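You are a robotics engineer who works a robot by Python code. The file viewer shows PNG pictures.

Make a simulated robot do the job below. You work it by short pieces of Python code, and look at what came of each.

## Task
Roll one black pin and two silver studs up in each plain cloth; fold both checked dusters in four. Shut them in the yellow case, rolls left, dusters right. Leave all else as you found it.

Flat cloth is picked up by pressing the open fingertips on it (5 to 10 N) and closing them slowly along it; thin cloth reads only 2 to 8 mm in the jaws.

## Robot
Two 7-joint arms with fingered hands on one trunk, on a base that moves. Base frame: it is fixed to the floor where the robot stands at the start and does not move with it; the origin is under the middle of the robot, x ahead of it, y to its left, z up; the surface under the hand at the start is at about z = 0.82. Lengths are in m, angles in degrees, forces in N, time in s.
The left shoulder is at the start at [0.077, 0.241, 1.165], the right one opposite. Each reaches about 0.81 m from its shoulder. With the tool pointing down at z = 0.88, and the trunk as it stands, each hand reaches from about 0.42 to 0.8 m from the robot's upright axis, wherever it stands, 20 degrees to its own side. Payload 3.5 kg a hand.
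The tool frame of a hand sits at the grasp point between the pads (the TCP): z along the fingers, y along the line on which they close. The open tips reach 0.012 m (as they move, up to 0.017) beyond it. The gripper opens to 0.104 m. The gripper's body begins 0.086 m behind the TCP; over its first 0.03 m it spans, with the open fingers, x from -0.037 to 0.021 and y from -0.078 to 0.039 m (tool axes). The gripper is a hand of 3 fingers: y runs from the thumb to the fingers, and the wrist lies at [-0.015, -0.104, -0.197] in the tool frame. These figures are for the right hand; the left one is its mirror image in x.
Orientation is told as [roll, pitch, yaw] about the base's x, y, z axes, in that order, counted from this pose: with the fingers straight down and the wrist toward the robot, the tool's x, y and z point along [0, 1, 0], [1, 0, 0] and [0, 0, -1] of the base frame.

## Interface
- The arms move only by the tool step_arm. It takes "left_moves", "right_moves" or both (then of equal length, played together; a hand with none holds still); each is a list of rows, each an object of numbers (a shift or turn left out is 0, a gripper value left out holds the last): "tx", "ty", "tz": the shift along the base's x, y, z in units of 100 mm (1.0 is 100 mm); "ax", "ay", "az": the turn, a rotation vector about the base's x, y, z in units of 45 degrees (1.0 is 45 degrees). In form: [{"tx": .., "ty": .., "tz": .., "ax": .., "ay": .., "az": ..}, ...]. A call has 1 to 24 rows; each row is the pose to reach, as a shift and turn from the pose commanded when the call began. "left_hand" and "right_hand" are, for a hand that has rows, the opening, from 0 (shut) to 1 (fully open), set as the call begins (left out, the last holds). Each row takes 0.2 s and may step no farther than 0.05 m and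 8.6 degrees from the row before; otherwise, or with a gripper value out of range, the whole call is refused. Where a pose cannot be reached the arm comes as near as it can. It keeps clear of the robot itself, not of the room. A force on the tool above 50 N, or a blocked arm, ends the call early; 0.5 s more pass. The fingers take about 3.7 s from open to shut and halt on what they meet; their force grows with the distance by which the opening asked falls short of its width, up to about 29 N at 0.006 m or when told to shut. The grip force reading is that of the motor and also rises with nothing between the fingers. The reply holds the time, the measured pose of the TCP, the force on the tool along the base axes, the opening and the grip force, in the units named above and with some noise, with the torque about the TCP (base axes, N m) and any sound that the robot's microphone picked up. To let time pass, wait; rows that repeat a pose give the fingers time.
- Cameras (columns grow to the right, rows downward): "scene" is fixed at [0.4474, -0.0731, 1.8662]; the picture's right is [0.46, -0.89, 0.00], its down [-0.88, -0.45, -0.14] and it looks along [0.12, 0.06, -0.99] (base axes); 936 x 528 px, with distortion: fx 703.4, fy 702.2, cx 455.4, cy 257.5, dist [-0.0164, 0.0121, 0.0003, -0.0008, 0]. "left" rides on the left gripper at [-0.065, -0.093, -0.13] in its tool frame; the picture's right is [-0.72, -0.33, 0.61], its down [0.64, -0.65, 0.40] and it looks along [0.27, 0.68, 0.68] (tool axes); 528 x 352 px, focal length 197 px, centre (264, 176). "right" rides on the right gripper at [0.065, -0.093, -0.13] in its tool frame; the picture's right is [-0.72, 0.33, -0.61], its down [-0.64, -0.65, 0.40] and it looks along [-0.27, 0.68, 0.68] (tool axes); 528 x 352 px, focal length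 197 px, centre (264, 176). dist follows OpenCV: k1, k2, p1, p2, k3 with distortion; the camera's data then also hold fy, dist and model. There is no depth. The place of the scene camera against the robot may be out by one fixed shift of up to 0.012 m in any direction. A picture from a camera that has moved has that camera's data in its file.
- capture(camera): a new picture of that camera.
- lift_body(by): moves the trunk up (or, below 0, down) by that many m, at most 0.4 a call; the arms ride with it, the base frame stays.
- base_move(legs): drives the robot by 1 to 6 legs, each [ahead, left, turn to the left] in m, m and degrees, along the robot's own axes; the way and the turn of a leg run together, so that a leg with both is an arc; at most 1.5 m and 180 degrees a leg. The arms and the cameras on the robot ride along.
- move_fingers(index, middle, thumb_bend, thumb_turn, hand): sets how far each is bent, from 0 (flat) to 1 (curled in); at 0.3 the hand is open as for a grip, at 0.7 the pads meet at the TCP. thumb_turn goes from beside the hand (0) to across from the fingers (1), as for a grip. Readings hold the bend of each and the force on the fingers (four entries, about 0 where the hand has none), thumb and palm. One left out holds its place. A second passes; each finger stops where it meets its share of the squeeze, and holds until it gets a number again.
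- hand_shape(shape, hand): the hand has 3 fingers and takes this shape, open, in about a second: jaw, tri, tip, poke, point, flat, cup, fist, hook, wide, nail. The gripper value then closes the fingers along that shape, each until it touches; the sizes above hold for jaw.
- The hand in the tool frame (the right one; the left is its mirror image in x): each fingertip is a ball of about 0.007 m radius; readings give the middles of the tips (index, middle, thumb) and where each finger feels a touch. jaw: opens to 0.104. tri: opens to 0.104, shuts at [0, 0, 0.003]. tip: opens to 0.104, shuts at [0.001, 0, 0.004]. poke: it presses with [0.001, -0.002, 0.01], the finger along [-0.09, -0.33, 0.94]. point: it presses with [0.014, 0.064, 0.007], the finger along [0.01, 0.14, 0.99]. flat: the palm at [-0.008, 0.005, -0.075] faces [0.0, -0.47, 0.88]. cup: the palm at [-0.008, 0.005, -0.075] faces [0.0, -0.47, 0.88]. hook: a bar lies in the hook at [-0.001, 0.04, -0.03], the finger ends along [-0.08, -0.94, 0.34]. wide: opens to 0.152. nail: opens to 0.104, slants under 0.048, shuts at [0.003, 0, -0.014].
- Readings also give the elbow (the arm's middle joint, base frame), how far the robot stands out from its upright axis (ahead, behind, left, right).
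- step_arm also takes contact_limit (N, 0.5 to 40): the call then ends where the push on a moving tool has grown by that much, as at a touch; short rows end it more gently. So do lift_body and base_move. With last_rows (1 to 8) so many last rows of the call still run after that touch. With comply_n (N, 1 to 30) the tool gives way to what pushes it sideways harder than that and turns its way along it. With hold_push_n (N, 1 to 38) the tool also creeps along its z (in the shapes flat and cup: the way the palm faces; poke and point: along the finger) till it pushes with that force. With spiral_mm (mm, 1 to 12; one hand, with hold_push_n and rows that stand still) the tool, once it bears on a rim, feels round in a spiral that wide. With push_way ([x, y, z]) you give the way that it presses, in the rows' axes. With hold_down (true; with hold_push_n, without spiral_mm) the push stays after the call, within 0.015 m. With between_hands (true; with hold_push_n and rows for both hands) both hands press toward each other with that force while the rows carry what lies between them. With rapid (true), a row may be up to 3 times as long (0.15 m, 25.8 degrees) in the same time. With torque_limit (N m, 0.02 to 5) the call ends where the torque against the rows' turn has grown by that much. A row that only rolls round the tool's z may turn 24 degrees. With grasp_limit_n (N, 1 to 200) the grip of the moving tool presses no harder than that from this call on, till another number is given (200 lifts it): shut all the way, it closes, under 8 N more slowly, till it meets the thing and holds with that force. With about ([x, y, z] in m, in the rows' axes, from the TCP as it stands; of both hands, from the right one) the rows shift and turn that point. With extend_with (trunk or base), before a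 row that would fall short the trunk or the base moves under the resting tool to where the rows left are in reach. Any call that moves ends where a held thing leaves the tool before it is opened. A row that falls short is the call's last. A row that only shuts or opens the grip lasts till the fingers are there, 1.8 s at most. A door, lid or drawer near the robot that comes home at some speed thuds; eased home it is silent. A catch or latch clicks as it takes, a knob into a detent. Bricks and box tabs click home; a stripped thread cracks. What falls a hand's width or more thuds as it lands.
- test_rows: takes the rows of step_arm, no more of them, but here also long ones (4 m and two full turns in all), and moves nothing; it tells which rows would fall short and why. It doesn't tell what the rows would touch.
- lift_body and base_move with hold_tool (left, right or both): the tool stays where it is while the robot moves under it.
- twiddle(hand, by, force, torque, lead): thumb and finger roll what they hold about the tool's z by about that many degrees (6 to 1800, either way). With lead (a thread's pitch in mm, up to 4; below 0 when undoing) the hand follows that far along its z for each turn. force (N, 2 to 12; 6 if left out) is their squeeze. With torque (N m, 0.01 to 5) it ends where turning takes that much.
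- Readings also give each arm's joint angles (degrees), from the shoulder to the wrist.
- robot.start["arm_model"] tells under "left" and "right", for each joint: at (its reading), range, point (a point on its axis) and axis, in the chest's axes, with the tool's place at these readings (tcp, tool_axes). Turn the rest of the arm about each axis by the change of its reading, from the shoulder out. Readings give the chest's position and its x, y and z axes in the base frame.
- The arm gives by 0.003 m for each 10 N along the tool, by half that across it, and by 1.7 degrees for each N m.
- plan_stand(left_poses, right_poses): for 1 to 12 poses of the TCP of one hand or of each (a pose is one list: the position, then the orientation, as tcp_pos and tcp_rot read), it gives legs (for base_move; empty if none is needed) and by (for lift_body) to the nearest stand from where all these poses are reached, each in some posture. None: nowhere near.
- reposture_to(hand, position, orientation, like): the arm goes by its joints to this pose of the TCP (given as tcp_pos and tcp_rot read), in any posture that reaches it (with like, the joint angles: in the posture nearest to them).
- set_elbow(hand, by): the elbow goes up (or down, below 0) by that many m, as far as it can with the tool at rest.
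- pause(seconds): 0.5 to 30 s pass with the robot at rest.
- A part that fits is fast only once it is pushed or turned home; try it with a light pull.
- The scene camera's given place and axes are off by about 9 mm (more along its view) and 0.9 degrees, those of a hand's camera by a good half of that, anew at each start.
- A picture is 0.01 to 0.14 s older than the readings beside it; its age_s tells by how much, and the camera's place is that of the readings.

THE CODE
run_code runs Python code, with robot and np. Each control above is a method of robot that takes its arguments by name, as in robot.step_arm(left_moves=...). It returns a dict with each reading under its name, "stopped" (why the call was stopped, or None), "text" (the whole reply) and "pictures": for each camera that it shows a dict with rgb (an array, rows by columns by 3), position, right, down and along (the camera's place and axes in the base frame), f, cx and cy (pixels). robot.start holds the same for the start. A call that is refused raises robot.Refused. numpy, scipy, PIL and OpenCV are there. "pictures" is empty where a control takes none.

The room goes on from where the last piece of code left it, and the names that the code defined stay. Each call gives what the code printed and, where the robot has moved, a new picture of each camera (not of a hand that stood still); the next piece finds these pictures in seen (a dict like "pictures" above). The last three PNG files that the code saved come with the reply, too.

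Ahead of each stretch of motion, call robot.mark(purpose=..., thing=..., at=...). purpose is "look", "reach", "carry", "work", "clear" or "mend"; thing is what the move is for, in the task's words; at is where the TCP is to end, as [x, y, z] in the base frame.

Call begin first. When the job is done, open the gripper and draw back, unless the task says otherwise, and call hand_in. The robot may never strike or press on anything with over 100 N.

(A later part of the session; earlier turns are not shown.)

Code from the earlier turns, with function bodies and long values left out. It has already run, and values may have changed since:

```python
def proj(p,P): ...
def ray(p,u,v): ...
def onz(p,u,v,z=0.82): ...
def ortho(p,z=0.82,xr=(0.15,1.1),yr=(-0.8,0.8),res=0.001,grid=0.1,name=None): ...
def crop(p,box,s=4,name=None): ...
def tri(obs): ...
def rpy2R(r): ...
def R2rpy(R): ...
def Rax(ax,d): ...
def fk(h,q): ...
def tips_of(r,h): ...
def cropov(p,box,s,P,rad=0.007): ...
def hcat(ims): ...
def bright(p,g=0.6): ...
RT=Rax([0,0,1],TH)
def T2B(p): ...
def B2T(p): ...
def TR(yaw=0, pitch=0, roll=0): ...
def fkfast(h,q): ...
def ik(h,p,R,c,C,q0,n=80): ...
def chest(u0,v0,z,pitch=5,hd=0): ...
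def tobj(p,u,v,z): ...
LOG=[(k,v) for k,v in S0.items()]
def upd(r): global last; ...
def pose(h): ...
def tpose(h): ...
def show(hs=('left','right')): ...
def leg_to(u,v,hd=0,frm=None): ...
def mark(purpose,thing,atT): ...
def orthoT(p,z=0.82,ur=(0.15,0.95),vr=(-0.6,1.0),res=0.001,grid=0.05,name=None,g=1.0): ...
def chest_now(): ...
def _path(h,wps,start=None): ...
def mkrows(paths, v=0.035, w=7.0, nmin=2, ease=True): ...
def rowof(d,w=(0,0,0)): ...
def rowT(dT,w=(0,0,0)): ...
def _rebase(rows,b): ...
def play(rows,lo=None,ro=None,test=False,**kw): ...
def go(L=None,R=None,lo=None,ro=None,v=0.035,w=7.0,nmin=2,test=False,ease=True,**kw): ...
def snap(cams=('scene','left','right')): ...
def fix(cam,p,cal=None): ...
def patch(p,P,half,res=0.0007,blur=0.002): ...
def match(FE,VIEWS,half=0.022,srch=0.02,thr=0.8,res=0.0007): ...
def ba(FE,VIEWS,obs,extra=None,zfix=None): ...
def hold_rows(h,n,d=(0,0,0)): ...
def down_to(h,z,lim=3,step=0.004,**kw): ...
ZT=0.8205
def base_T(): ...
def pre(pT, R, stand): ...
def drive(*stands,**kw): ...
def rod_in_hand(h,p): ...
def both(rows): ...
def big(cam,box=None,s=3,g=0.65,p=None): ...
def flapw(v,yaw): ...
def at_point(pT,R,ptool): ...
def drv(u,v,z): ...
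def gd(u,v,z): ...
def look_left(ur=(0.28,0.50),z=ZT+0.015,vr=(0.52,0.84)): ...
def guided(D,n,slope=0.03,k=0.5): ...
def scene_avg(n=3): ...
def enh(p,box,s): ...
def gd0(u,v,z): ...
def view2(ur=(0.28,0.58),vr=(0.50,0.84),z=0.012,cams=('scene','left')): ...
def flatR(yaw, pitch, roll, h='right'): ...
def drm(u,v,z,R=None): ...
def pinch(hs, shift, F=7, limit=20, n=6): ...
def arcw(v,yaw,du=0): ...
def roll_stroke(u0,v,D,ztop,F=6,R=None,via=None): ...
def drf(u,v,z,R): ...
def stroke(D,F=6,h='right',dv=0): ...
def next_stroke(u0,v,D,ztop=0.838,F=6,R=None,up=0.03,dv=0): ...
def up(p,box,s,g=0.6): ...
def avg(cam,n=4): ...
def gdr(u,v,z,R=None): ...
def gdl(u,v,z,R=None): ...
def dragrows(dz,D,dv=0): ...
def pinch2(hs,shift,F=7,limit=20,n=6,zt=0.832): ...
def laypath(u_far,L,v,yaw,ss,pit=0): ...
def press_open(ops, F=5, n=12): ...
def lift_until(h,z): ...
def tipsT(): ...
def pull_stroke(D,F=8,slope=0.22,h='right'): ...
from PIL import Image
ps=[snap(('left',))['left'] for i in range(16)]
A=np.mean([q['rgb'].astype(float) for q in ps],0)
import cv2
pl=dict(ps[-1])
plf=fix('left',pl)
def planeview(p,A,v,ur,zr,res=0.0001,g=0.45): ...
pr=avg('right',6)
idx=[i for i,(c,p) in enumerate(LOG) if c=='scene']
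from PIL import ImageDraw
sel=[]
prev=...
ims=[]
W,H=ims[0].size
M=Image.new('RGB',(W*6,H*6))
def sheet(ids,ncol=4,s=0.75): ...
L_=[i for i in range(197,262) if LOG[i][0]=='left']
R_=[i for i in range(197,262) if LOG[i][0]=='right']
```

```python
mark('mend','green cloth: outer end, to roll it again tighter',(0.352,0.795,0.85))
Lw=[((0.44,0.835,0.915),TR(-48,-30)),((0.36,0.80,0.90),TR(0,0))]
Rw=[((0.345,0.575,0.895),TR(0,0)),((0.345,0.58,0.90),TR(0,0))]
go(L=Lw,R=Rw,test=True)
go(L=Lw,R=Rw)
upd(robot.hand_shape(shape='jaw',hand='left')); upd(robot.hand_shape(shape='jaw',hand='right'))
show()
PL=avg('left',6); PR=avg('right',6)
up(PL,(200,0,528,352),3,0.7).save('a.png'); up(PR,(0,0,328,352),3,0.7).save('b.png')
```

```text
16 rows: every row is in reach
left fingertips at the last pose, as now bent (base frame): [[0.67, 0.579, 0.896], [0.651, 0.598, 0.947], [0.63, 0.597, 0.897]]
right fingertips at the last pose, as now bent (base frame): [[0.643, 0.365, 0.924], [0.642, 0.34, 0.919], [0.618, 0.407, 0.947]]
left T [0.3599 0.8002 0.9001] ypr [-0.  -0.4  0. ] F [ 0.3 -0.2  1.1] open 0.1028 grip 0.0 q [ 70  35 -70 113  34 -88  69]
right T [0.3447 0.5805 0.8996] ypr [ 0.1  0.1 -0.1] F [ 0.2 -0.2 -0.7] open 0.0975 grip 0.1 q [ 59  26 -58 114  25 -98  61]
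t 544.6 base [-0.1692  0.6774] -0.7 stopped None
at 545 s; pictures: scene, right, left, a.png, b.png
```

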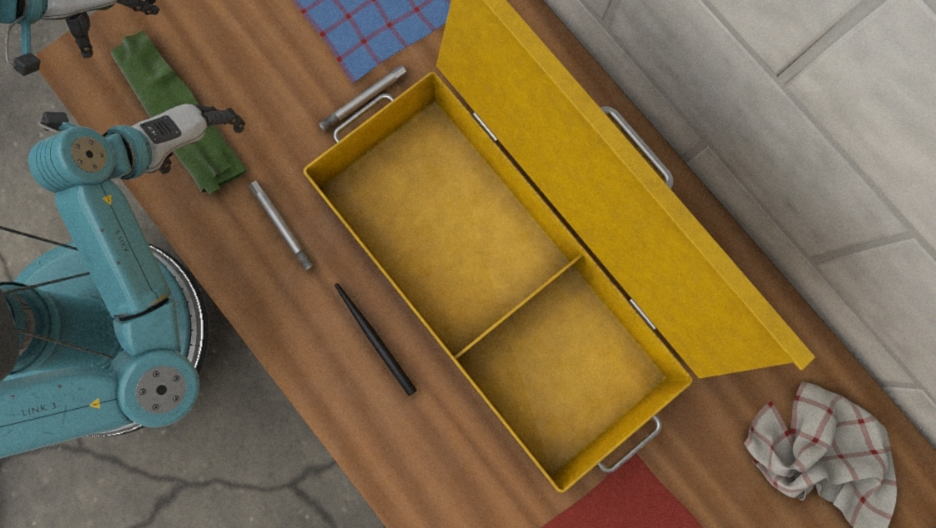

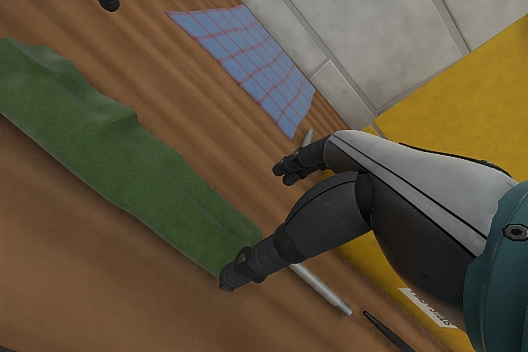

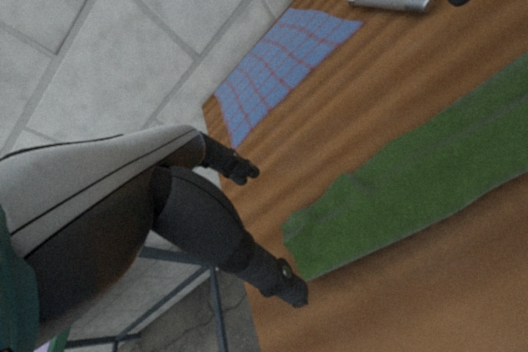

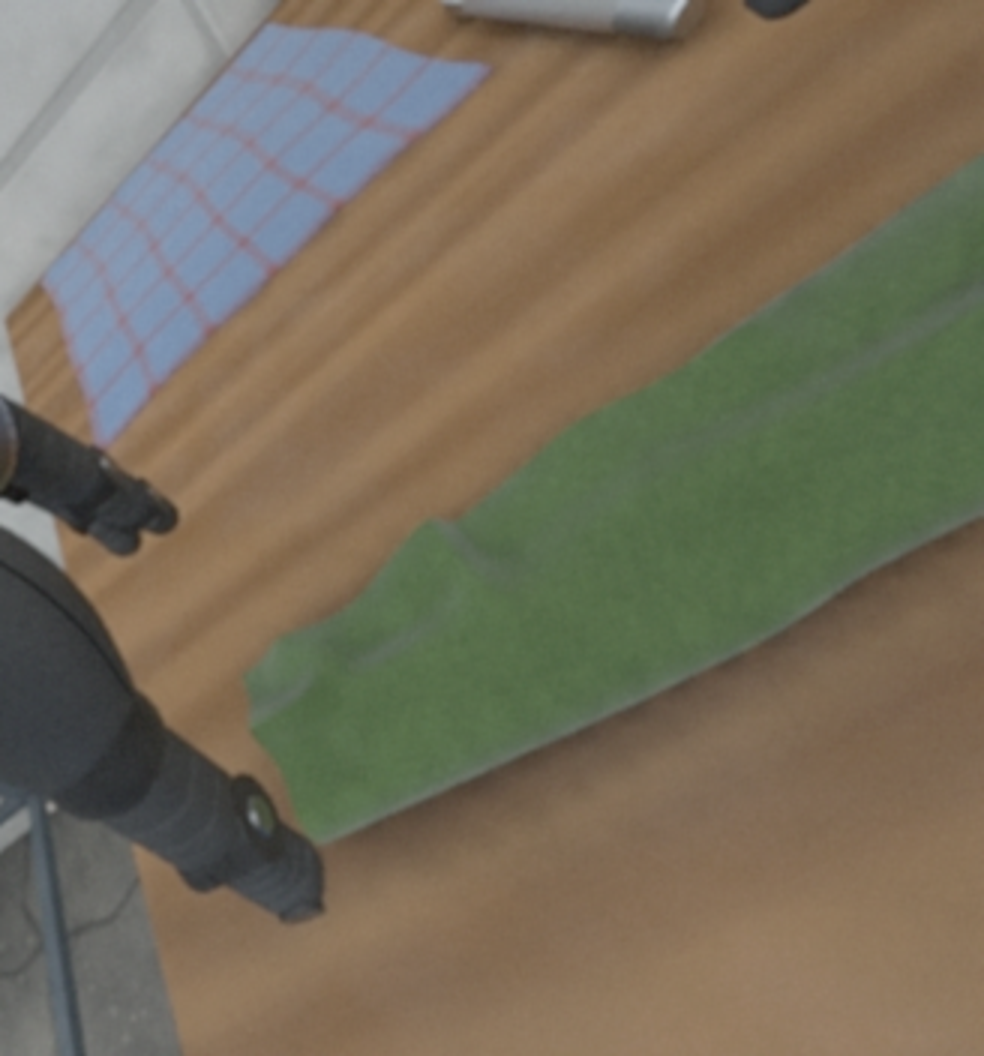

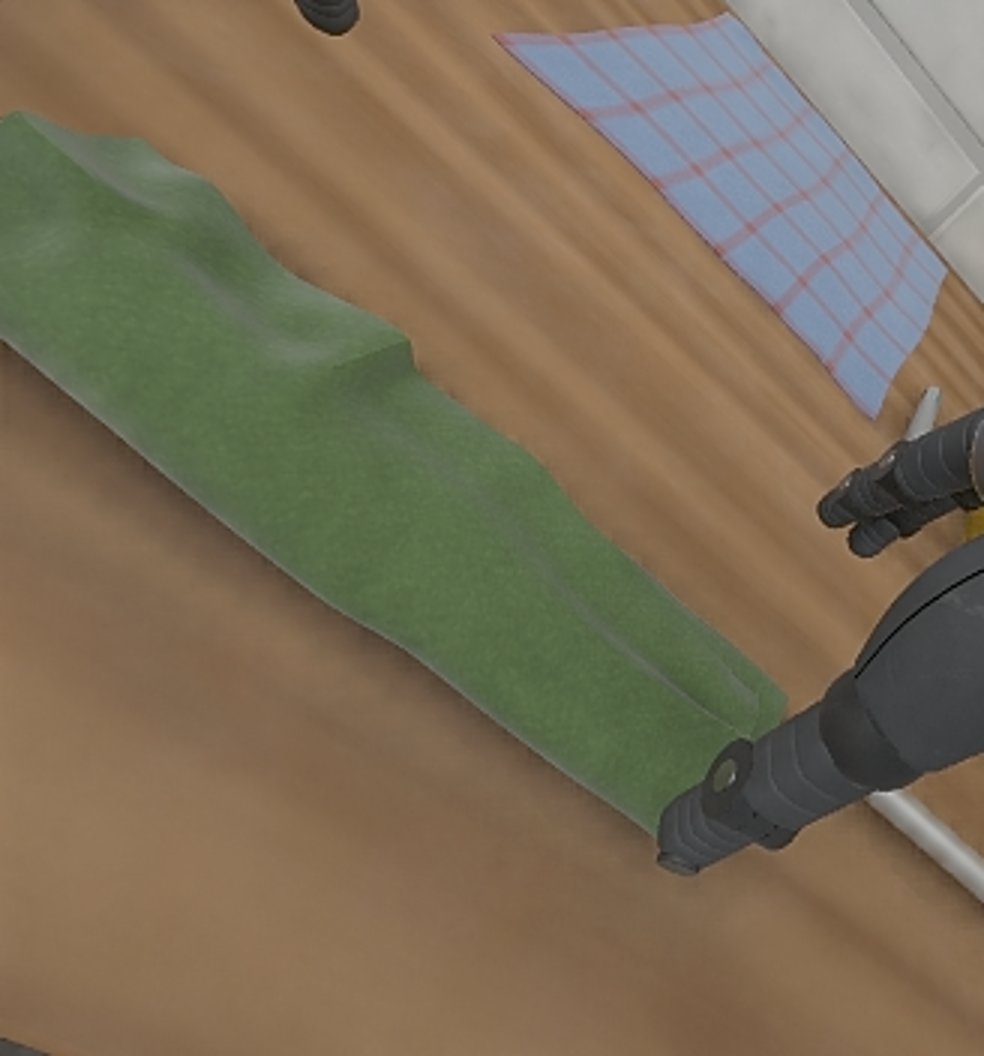

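```python
from scipy import ndimage as ndi
def samp(p,PT,A=None):
    A=p['rgb'].astype(np.float32) if A is None else A
    PB=PT.reshape(-1,3)@RT.T
    d=PB-np.array(p['position']); x=d@np.array(p['right']); y=d@np.array(p['down']); z=d@np.array(p['along'])
    z=np.where(z>0.01,z,np.nan)
    mx=(p['cx']+p['f']*x/z).reshape(PT.shape[:2]).astype(np.float32); my=(p['cy']+p['f']*y/z).reshape(PT.shape[:2]).astype(np.float32)
    ok=np.isfinite(mx)&(mx>=0)&(mx<A.shape[1]-1)&(my>=0)&(my<A.shape[0]-1)
    return cv2.remap(A,np.nan_to_num(mx),np.nan_to_num(my),cv2.INTER_LINEAR),ok
def sweep(pa,pb,ur,vr,zs,res=0.0007,win=7,sig=3):
    us=np.arange(ur[1],ur[0],-res); vs=np.arange(vr[1],vr[0],-res); V,U=np.meshgrid(vs,us)
    S=[]
    for z in zs:
        P=np.stack([U,V,np.full(U.shape,z)],-1); g=[]; okk=True
        for p in (pa,pb):
            o,ok=samp(p,P); o=np.log(o.sum(-1)+10); o=ndi.gaussian_filter(o,0.8)-ndi.gaussian_filter(o,sig); g.append(o); okk=okk&ok
        f=lambda a: ndi.gaussian_filter(a,win)
        S.append(np.where(okk,f(g[0]*g[1])/np.sqrt(f(g[0]**2)*f(g[1]**2)+1e-12),-1))
    S=np.array(S); return us,vs,np.array(zs)[S.argmax(0)],S.max(0)
def hmap_im(us,vs,H,Q,lo=0.82,hi=0.86,qmin=0.3,s=2,grid=0.02):
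    c=cv2.applyColorMap((np.clip((H-lo)/(hi-lo),0,1)*255).astype(np.uint8),cv2.COLORMAP_JET)[...,::-1].copy(); c[Q<qmin]=0
    im=Image.fromarray(c).resize((c.shape[1]*s,c.shape[0]*s),Image.NEAREST); d=ImageDraw.Draw(im); res=us[0]-us[1]
    for u in np.arange(np.ceil(us[-1]/grid)*grid,us[0],grid): y=(us[0]-u)/res*s; d.line([(0,y),(im.width,y)],fill=(128,128,128)); d.text((0,y),f'{u:.2f}',fill=(255,255,255))
    for v in np.arange(np.ceil(vs[-1]/grid)*grid,vs[0],grid): x=(vs[0]-v)/res*s; d.line([(x,0),(x,im.height)],fill=(128,128,128)); d.text((x,0),f'{v:.2f}',fill=(255,255,255))
    return im
PR=avg('right',12); PL=avg('left',16)
zs=np.arange(0.815,0.865,0.001)
us,vs,H,Q=sweep(fix('right',pr),fix('right',PR),(0.28,0.42),(0.52,0.85),zs,win=5)
im1=hmap_im(us,vs,H,Q,s=3)
im2=orthoT(fix('right',PR),z=0.842,ur=(0.28,0.42),vr=(0.52,0.85),res=0.0007/3,grid=0.02,g=0.6)
M=Image.new('RGB',(im1.width,im1.height*2)); M.paste(im1,(0,0)); M.paste(im2,(0,im1.height)); M.save('a.png')
ps_=avg('scene',10)
orthoT(fix('scene',ps_),z=0.842,ur=(0.28,0.42),vr=(0.52,0.85),res=0.0007/3,grid=0.02,g=0.6).save('b.png')
for v in np.arange(0.56,0.83,0.02):
    j=np.argmin(abs(vs-v)); print(round(v,2),[int((H[np.argmin(abs(us-u)),j]-ZT)*1000) if Q[np.argmin(abs(us-u)),j]>0.3 else None for u in np.arange(0.30,0.391,0.006)])
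```

```text
0.56 [14, None, None, 43, 38, None, None, None, 19, 19, 16, 15, 12, 9, 7, 4]
0.58 [6, 6, 4, 22, 23, 23, 25, 25, 24, 21, 20, 17, 14, 10, 8, 5]
0.6 [6, 6, 5, 21, 21, 24, 26, 24, 22, 20, 19, 17, 15, 14, 34, 33]
0.62 [7, 7, 6, 19, 19, 21, 24, 23, 21, 19, 18, 17, 15, 13, 38, 41]
0.64 [8, 7, 7, 19, 21, 22, 23, 23, 21, 20, 20, 20, 19, 42, 37, None]
0.66 [8, 8, 8, 19, 20, 21, 22, 22, 22, 21, 19, 18, 18, 18, 17, 14]
0.68 [7, 7, 7, 17, 19, 20, 21, 22, 23, 21, 20, 19, 19, 18, 18, 16]
0.7 [9, 9, 9, 8, 21, 21, 22, 22, 22, 22, 20, 18, 17, 15, -5, 0]
0.72 [11, 9, 8, 7, 23, 24, 25, 25, 24, 22, 21, 19, 17, 30, 27, 20]
0.74 [15, 9, 9, 9, 24, 24, 26, 27, 27, 25, 24, 25, 25, 24, 24, -1]
0.76 [11, 15, 9, 9, 7, 25, 25, 27, 27, 25, 22, 20, 18, 18, 18, 18]
0.78 [None, None, None, -5, None, 2, 25, 26, 27, 27, 28, 26, 22, 19, 12, 26]
0.8 [None, None, None, None, None, None, None, None, None, 31, 31, 27, 24, 21, 21, 21]
0.82 [None, None, None, None, None, None, None, None, None, None, None, None, -3, None, 30, 43]
at 545 s; pictures: a.png, b.png
```

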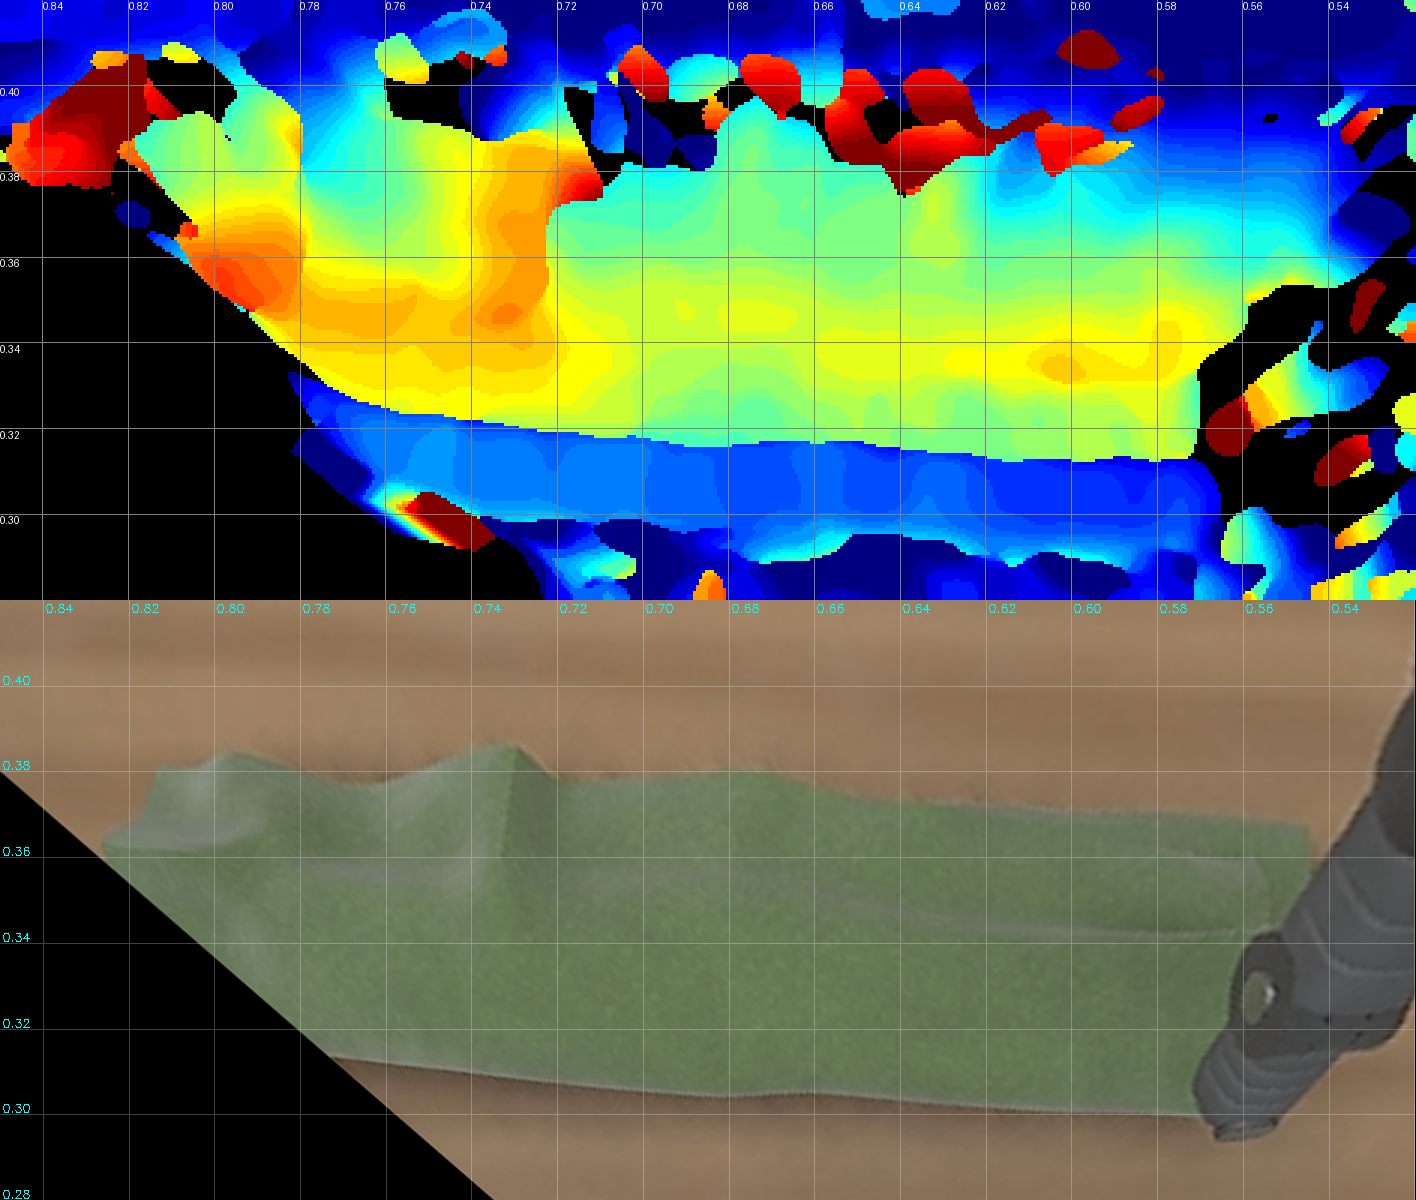

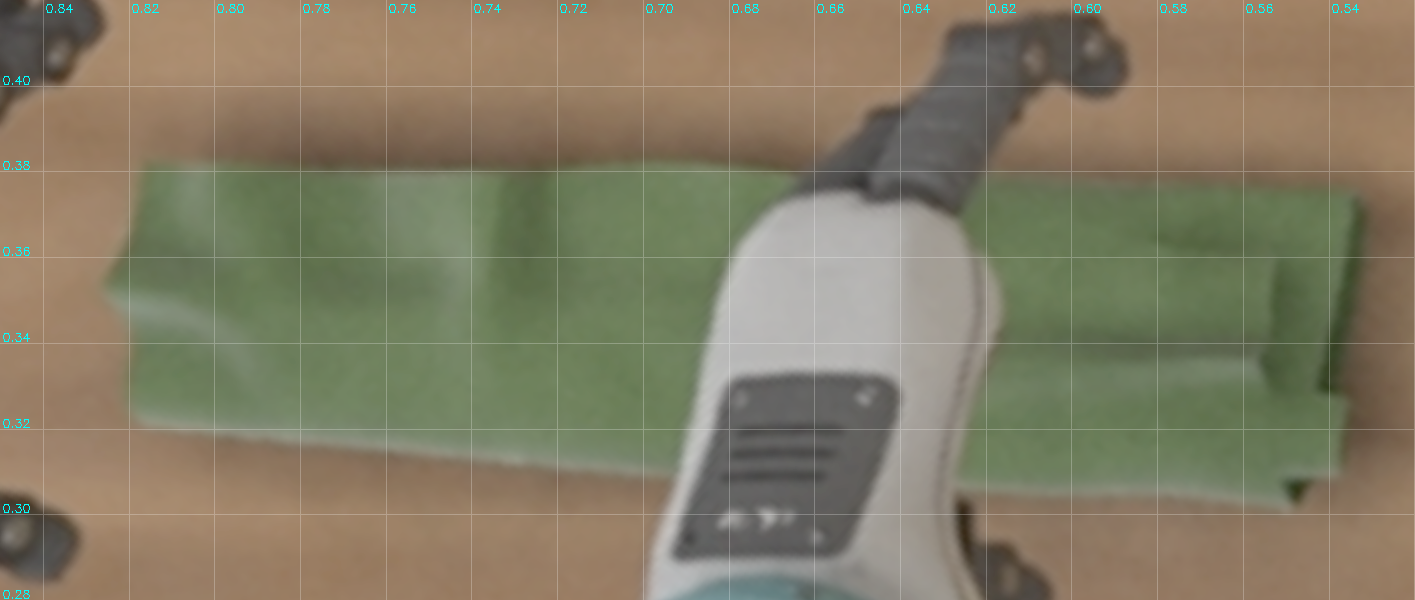

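```python
mark('mend','green cloth: pinch the outer end',(0.357,0.808,0.847))
go(L=[((0.357,0.808,0.868),TR(0,0))],R=[((0.335,0.59,0.915),TR(0,0))],lo=0.031,ro=0.035,nmin=13)
go(L=[((0.357,0.808,0.8465),TR(0,0))],v=0.008,nmin=4)
show(['left'])
a=snap(('left',))['left']
play(hold_rows('left',7),lo=0,grasp_limit_n=18); show(['left'])
b=snap(('left',))['left']
go(L=[((0.352,0.806,0.868),TR(0,0))],v=0.008,nmin=4); show(['left'])
c=avg('left',4); d=avg('right',3)
hcat([up(x,(200,100,420,330),2.2,0.7) for x in (a,b,c)]).save('a.png'); up(d,(0,0,328,352),2.5,0.7).save('b.png')
```

```text
left T [0.3574 0.8086 0.8463] ypr [0.  0.  0.2] F [-0.5 -0.3  1.1] open 0.0289 grip 0.0 q [ 66  37 -73 111  29 -82  70]
t 548.9 base [-0.1692  0.6774] -0.7 stopped None
left T [0.3573 0.8085 0.8464] ypr [0.  0.  0.2] F [-0.5 -0.2  1.3] open 0.0 grip 17.9 q [ 66  37 -73 111  29 -82  70]
t 551.9 base [-0.1692  0.6774] -0.7 stopped None
left T [0.352  0.8062 0.868 ] ypr [0.  0.  0.2] F [0.1 0.  0.8] open 0.0 grip 17.3 q [ 67  37 -72 114  31 -86  70]
t 553.9 base [-0.1692  0.6774] -0.7 stopped None
at 554 s; pictures: scene, right, left, a.png, b.png
```

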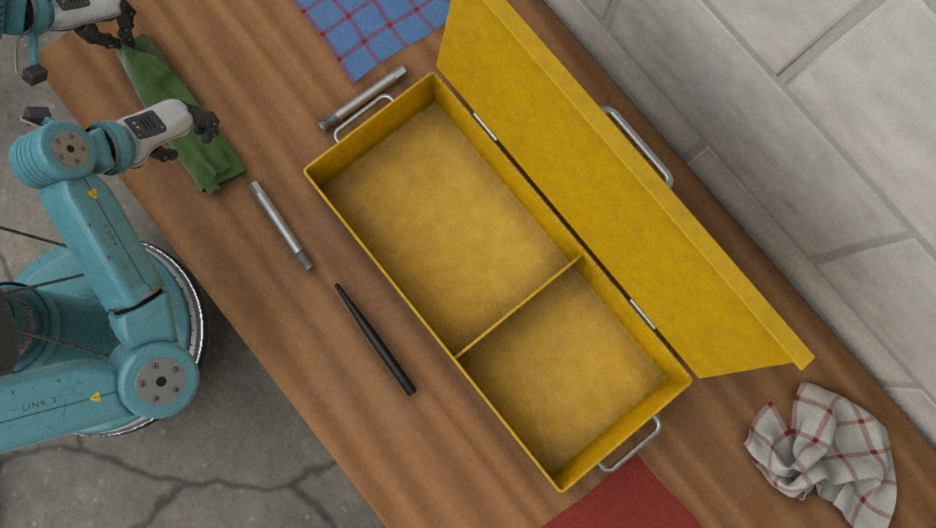

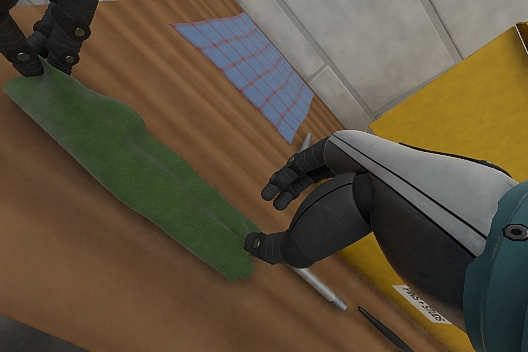

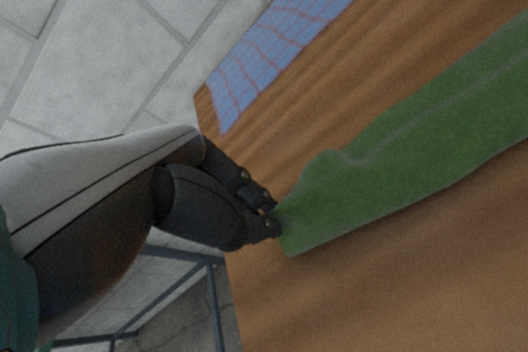

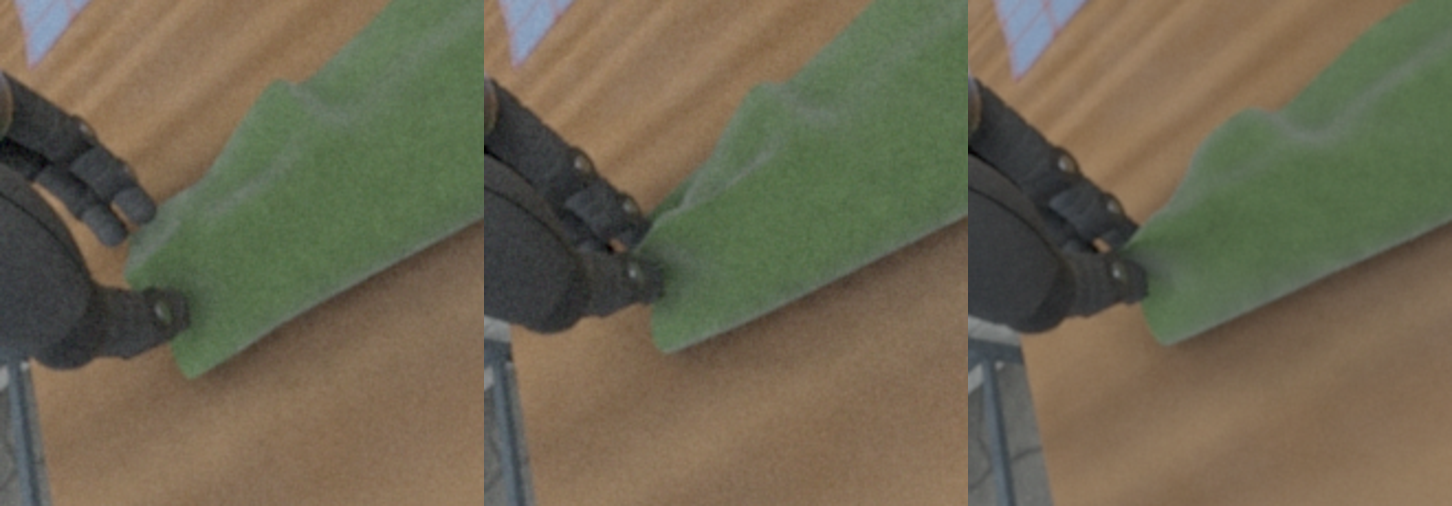

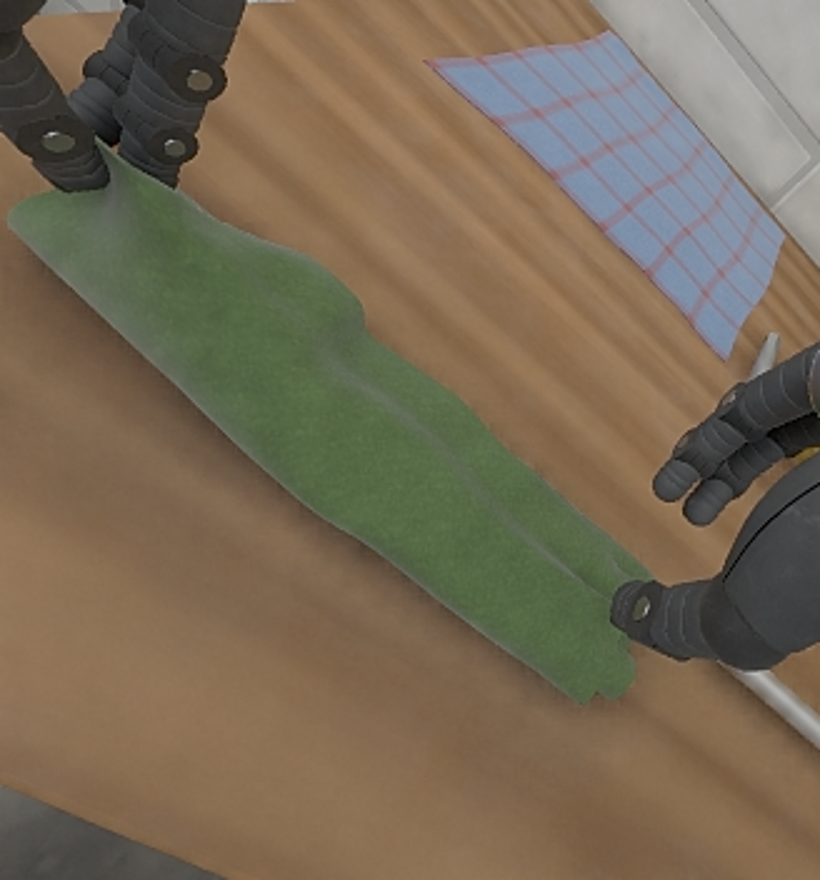

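```python
mark('mend','green cloth: open the outer layer',(0.30,0.80,0.882))
go(L=[((0.335,0.803,0.883),TR(0,0)),((0.305,0.80,0.884),TR(0,0))],v=0.008,nmin=6); show(['left'])
c=avg('left',6); d=avg('right',4)
up(c,(200,0,528,352),2.5,0.7).save('a.png'); up(d,(0,0,328,352),2.5,0.7).save('b.png')
orthoT(fix('scene',avg('scene',6)),z=0.842,ur=(0.26,0.42),vr=(0.52,0.85),res=0.0003,grid=0.02,g=0.6).save('c.png')
```

```text
left T [0.3044 0.7995 0.8841] ypr [ 0.  -0.1 -0.5] F [-0.2 -0.5  0.6] open 0.0 grip 17.9 q [ 67  39 -72 125  31 -93  76]
t 556.1 base [-0.1692  0.6774] -0.7 stopped None
at 556 s; pictures: scene, left, a.png, b.png, c.png
```

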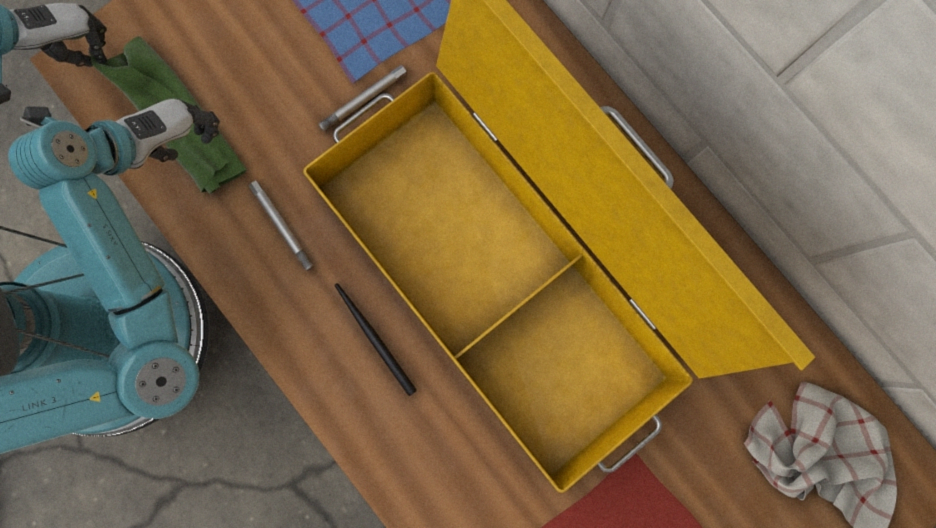

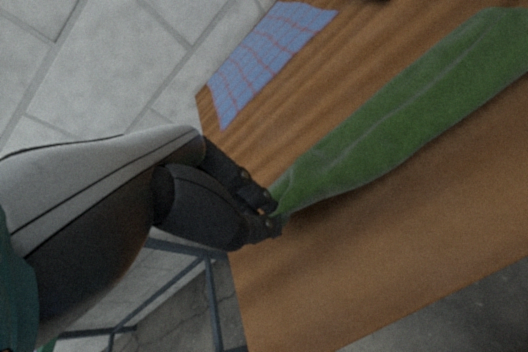

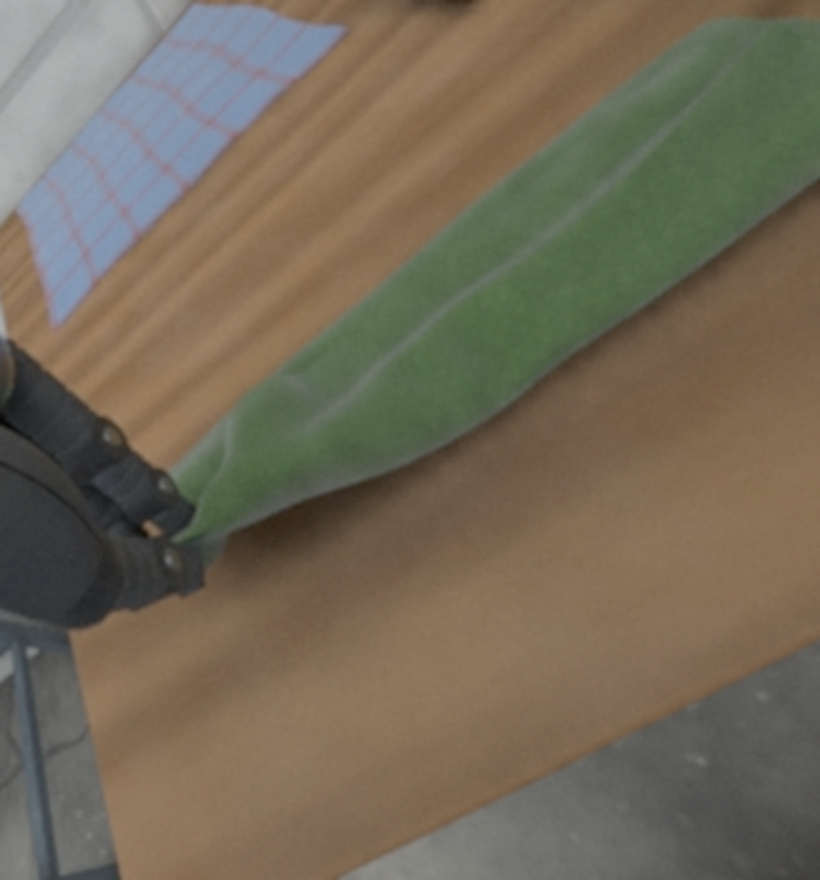

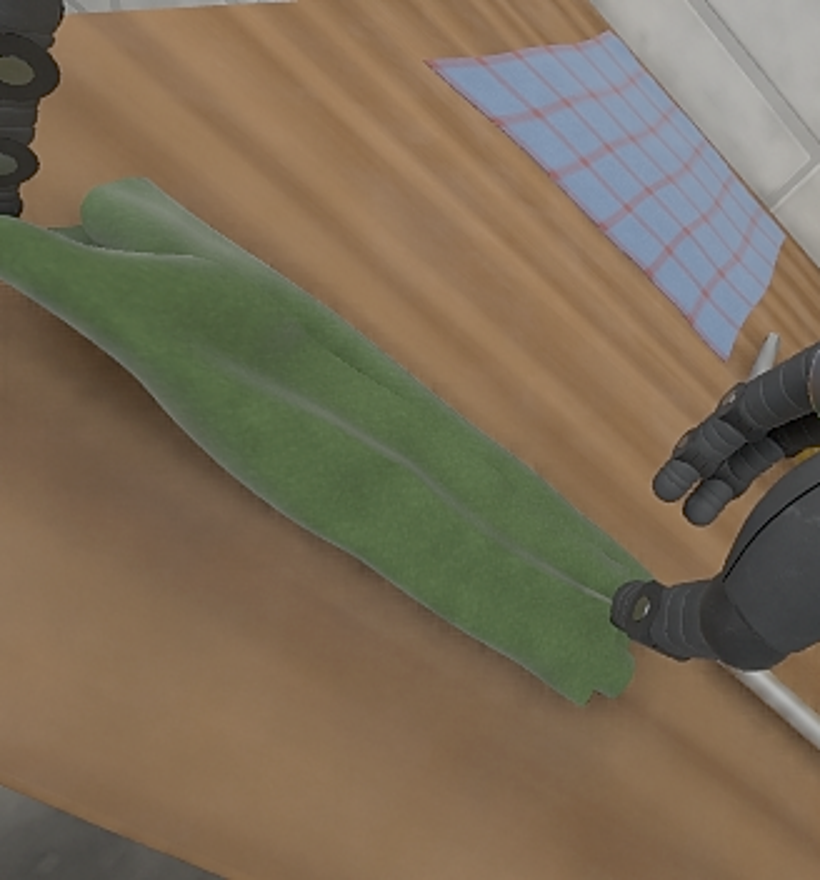

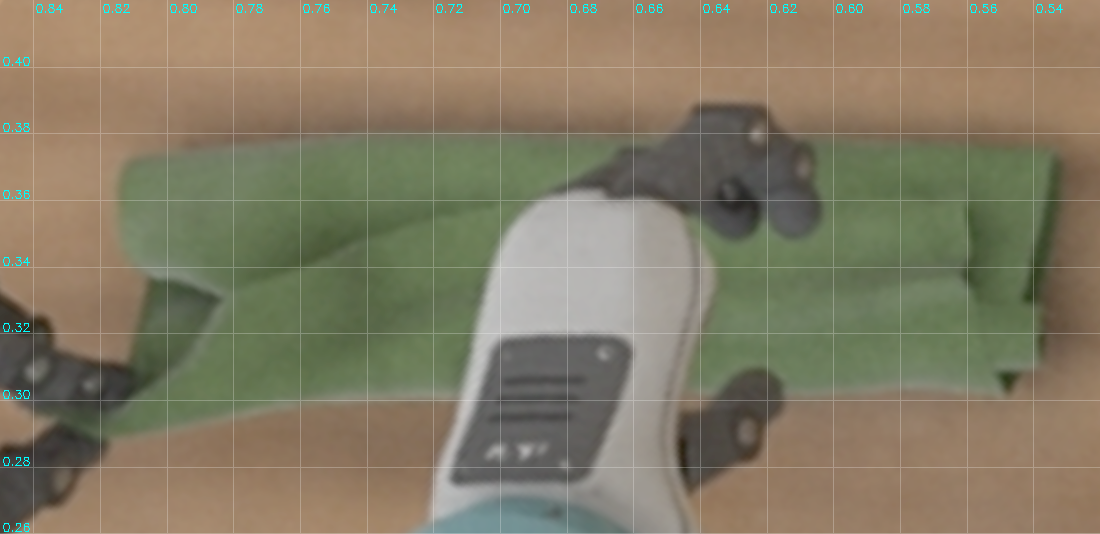

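```python
mark('mend','green cloth: pinch the outer end, right corner',(0.33,0.578,0.85))
go(R=[((0.339,0.578,0.868),TR(0,3)),((0.339,0.578,0.849),TR(0,3))],ro=0.030,v=0.014,nmin=6); show(['right'])
a=snap(('right',))['right']
play({'right':[rowT((-0.010*x,0,0)) for x in (0.2,0.4,0.6,0.8,1,1,1)]},ro=0,grasp_limit_n=18); show(['right'])
b=snap(('right',))['right']
go(R=[((0.322,0.579,0.866),TR(0,0))],v=0.008,nmin=3); show(['right'])
c=avg('right',3); d=avg('left',4)
hcat([up(x,(110,100,330,330),2.2,0.7) for x in (a,b,c)]).save('a.png'); up(d,(200,0,528,352),2.5,0.7).save('b.png')
orthoT(fix('scene',avg('scene',6)),z=0.842,ur=(0.26,0.42),vr=(0.52,0.85),res=0.0003,grid=0.02,g=0.6).save('c.png')
```

```text
right T [0.3387 0.5783 0.849 ] ypr [-0.3  3.3  0.3] F [-0.3  0.3 -0.1] open 0.029 grip 0.1 q [ 55  26 -60 110  24 -93  62]
t 557.9 base [-0.1692  0.6774] -0.7 stopped None
right T [0.3292 0.578  0.8498] ypr [-0.3  3.2  0.3] F [ 0.4 -0.  -0.2] open 0.0 grip 18.4 q [ 54  27 -60 112  24 -94  63]
t 559.8 base [-0.1692  0.6774] -0.7 stopped None
right T [0.3214 0.5789 0.8657] ypr [0.2 0.  0. ] F [-0.1 -0.4 -0.5] open 0.0 grip 12.4 q [ 54  28 -60 117  21 -96  64]
t 561.6 base [-0.1692  0.6774] -0.7 stopped None
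at 563 s; pictures: scene, right, a.png, b.png, c.png
```

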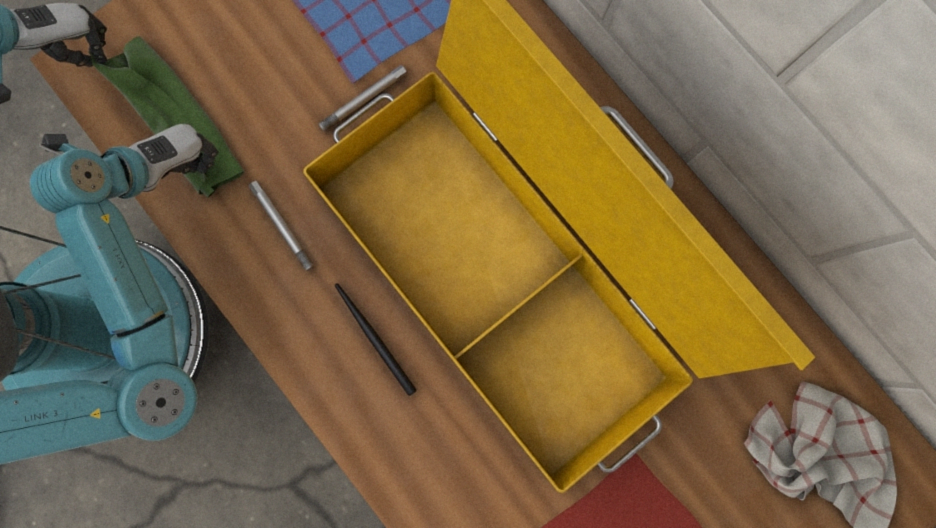

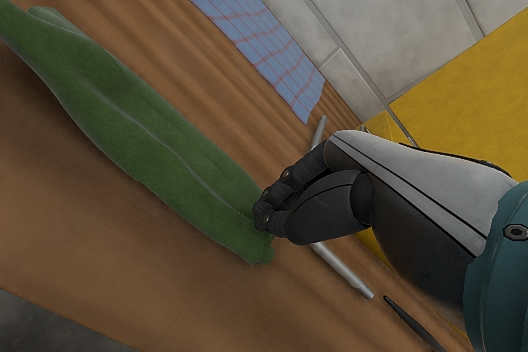

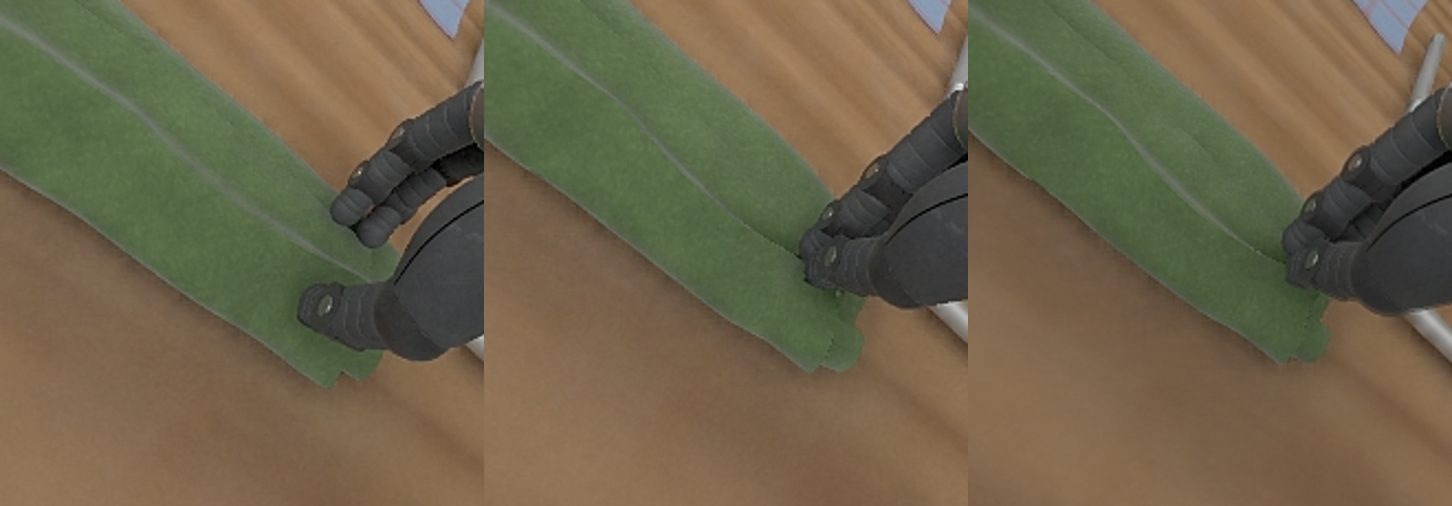

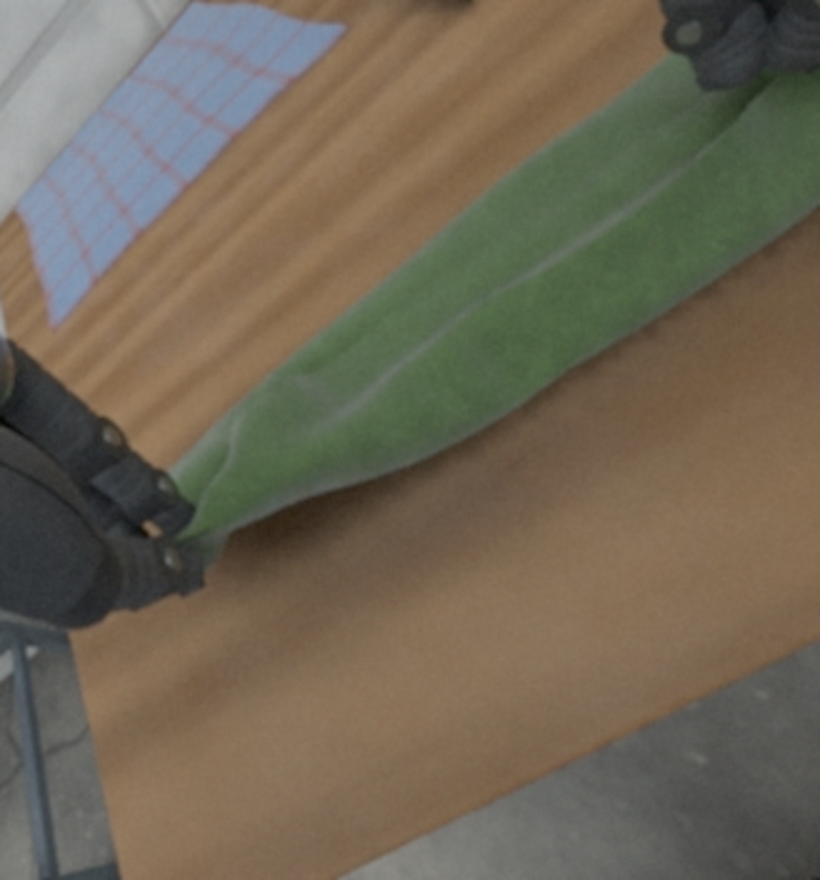

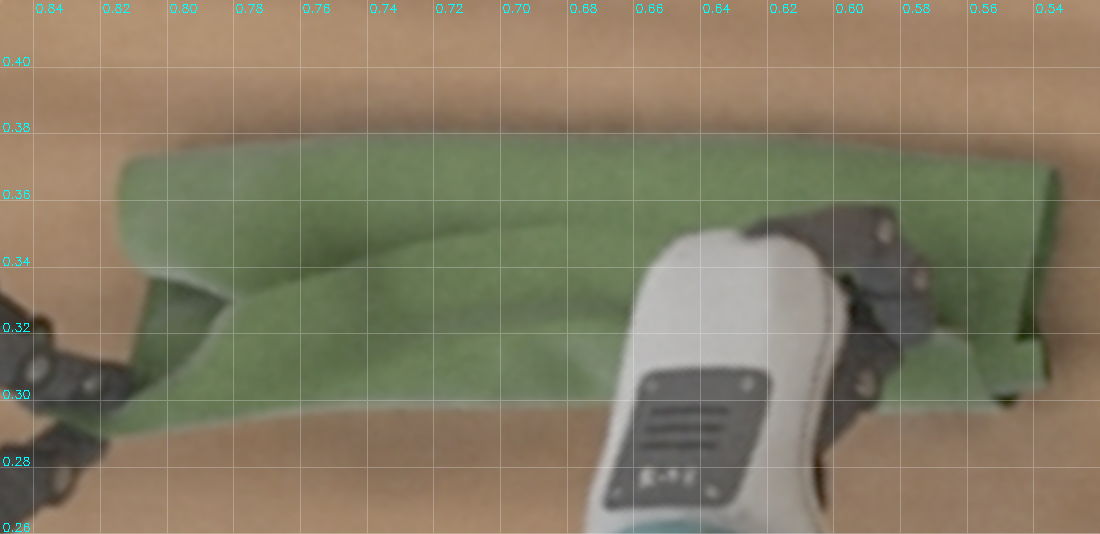

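```python
c=avg('right',8); d=avg('left',16)
us,vs,H,Q=sweep(fix('right',c),fix('left',d),(0.28,0.40),(0.52,0.85),np.arange(0.815,0.875,0.001),win=5,sig=5)
im1=hmap_im(us,vs,H,Q,s=3)
im2=orthoT(fix('right',c),z=0.846,ur=(0.28,0.40),vr=(0.52,0.85),res=0.0007/3,grid=0.02,g=0.6)
im3=orthoT(fix('left',d),z=0.846,ur=(0.28,0.40),vr=(0.52,0.85),res=0.0007/3,grid=0.02,g=0.6)
M=Image.new('RGB',(im1.width,im1.height*3)); M.paste(im1,(0,0)); M.paste(im2,(0,im1.height)); M.paste(im3,(0,2*im1.height)); M.save('a.png')
up(c,(180,150,330,290),6,0.6).save('b.png')
```

```text
at 563 s; pictures: a.png, b.png
```

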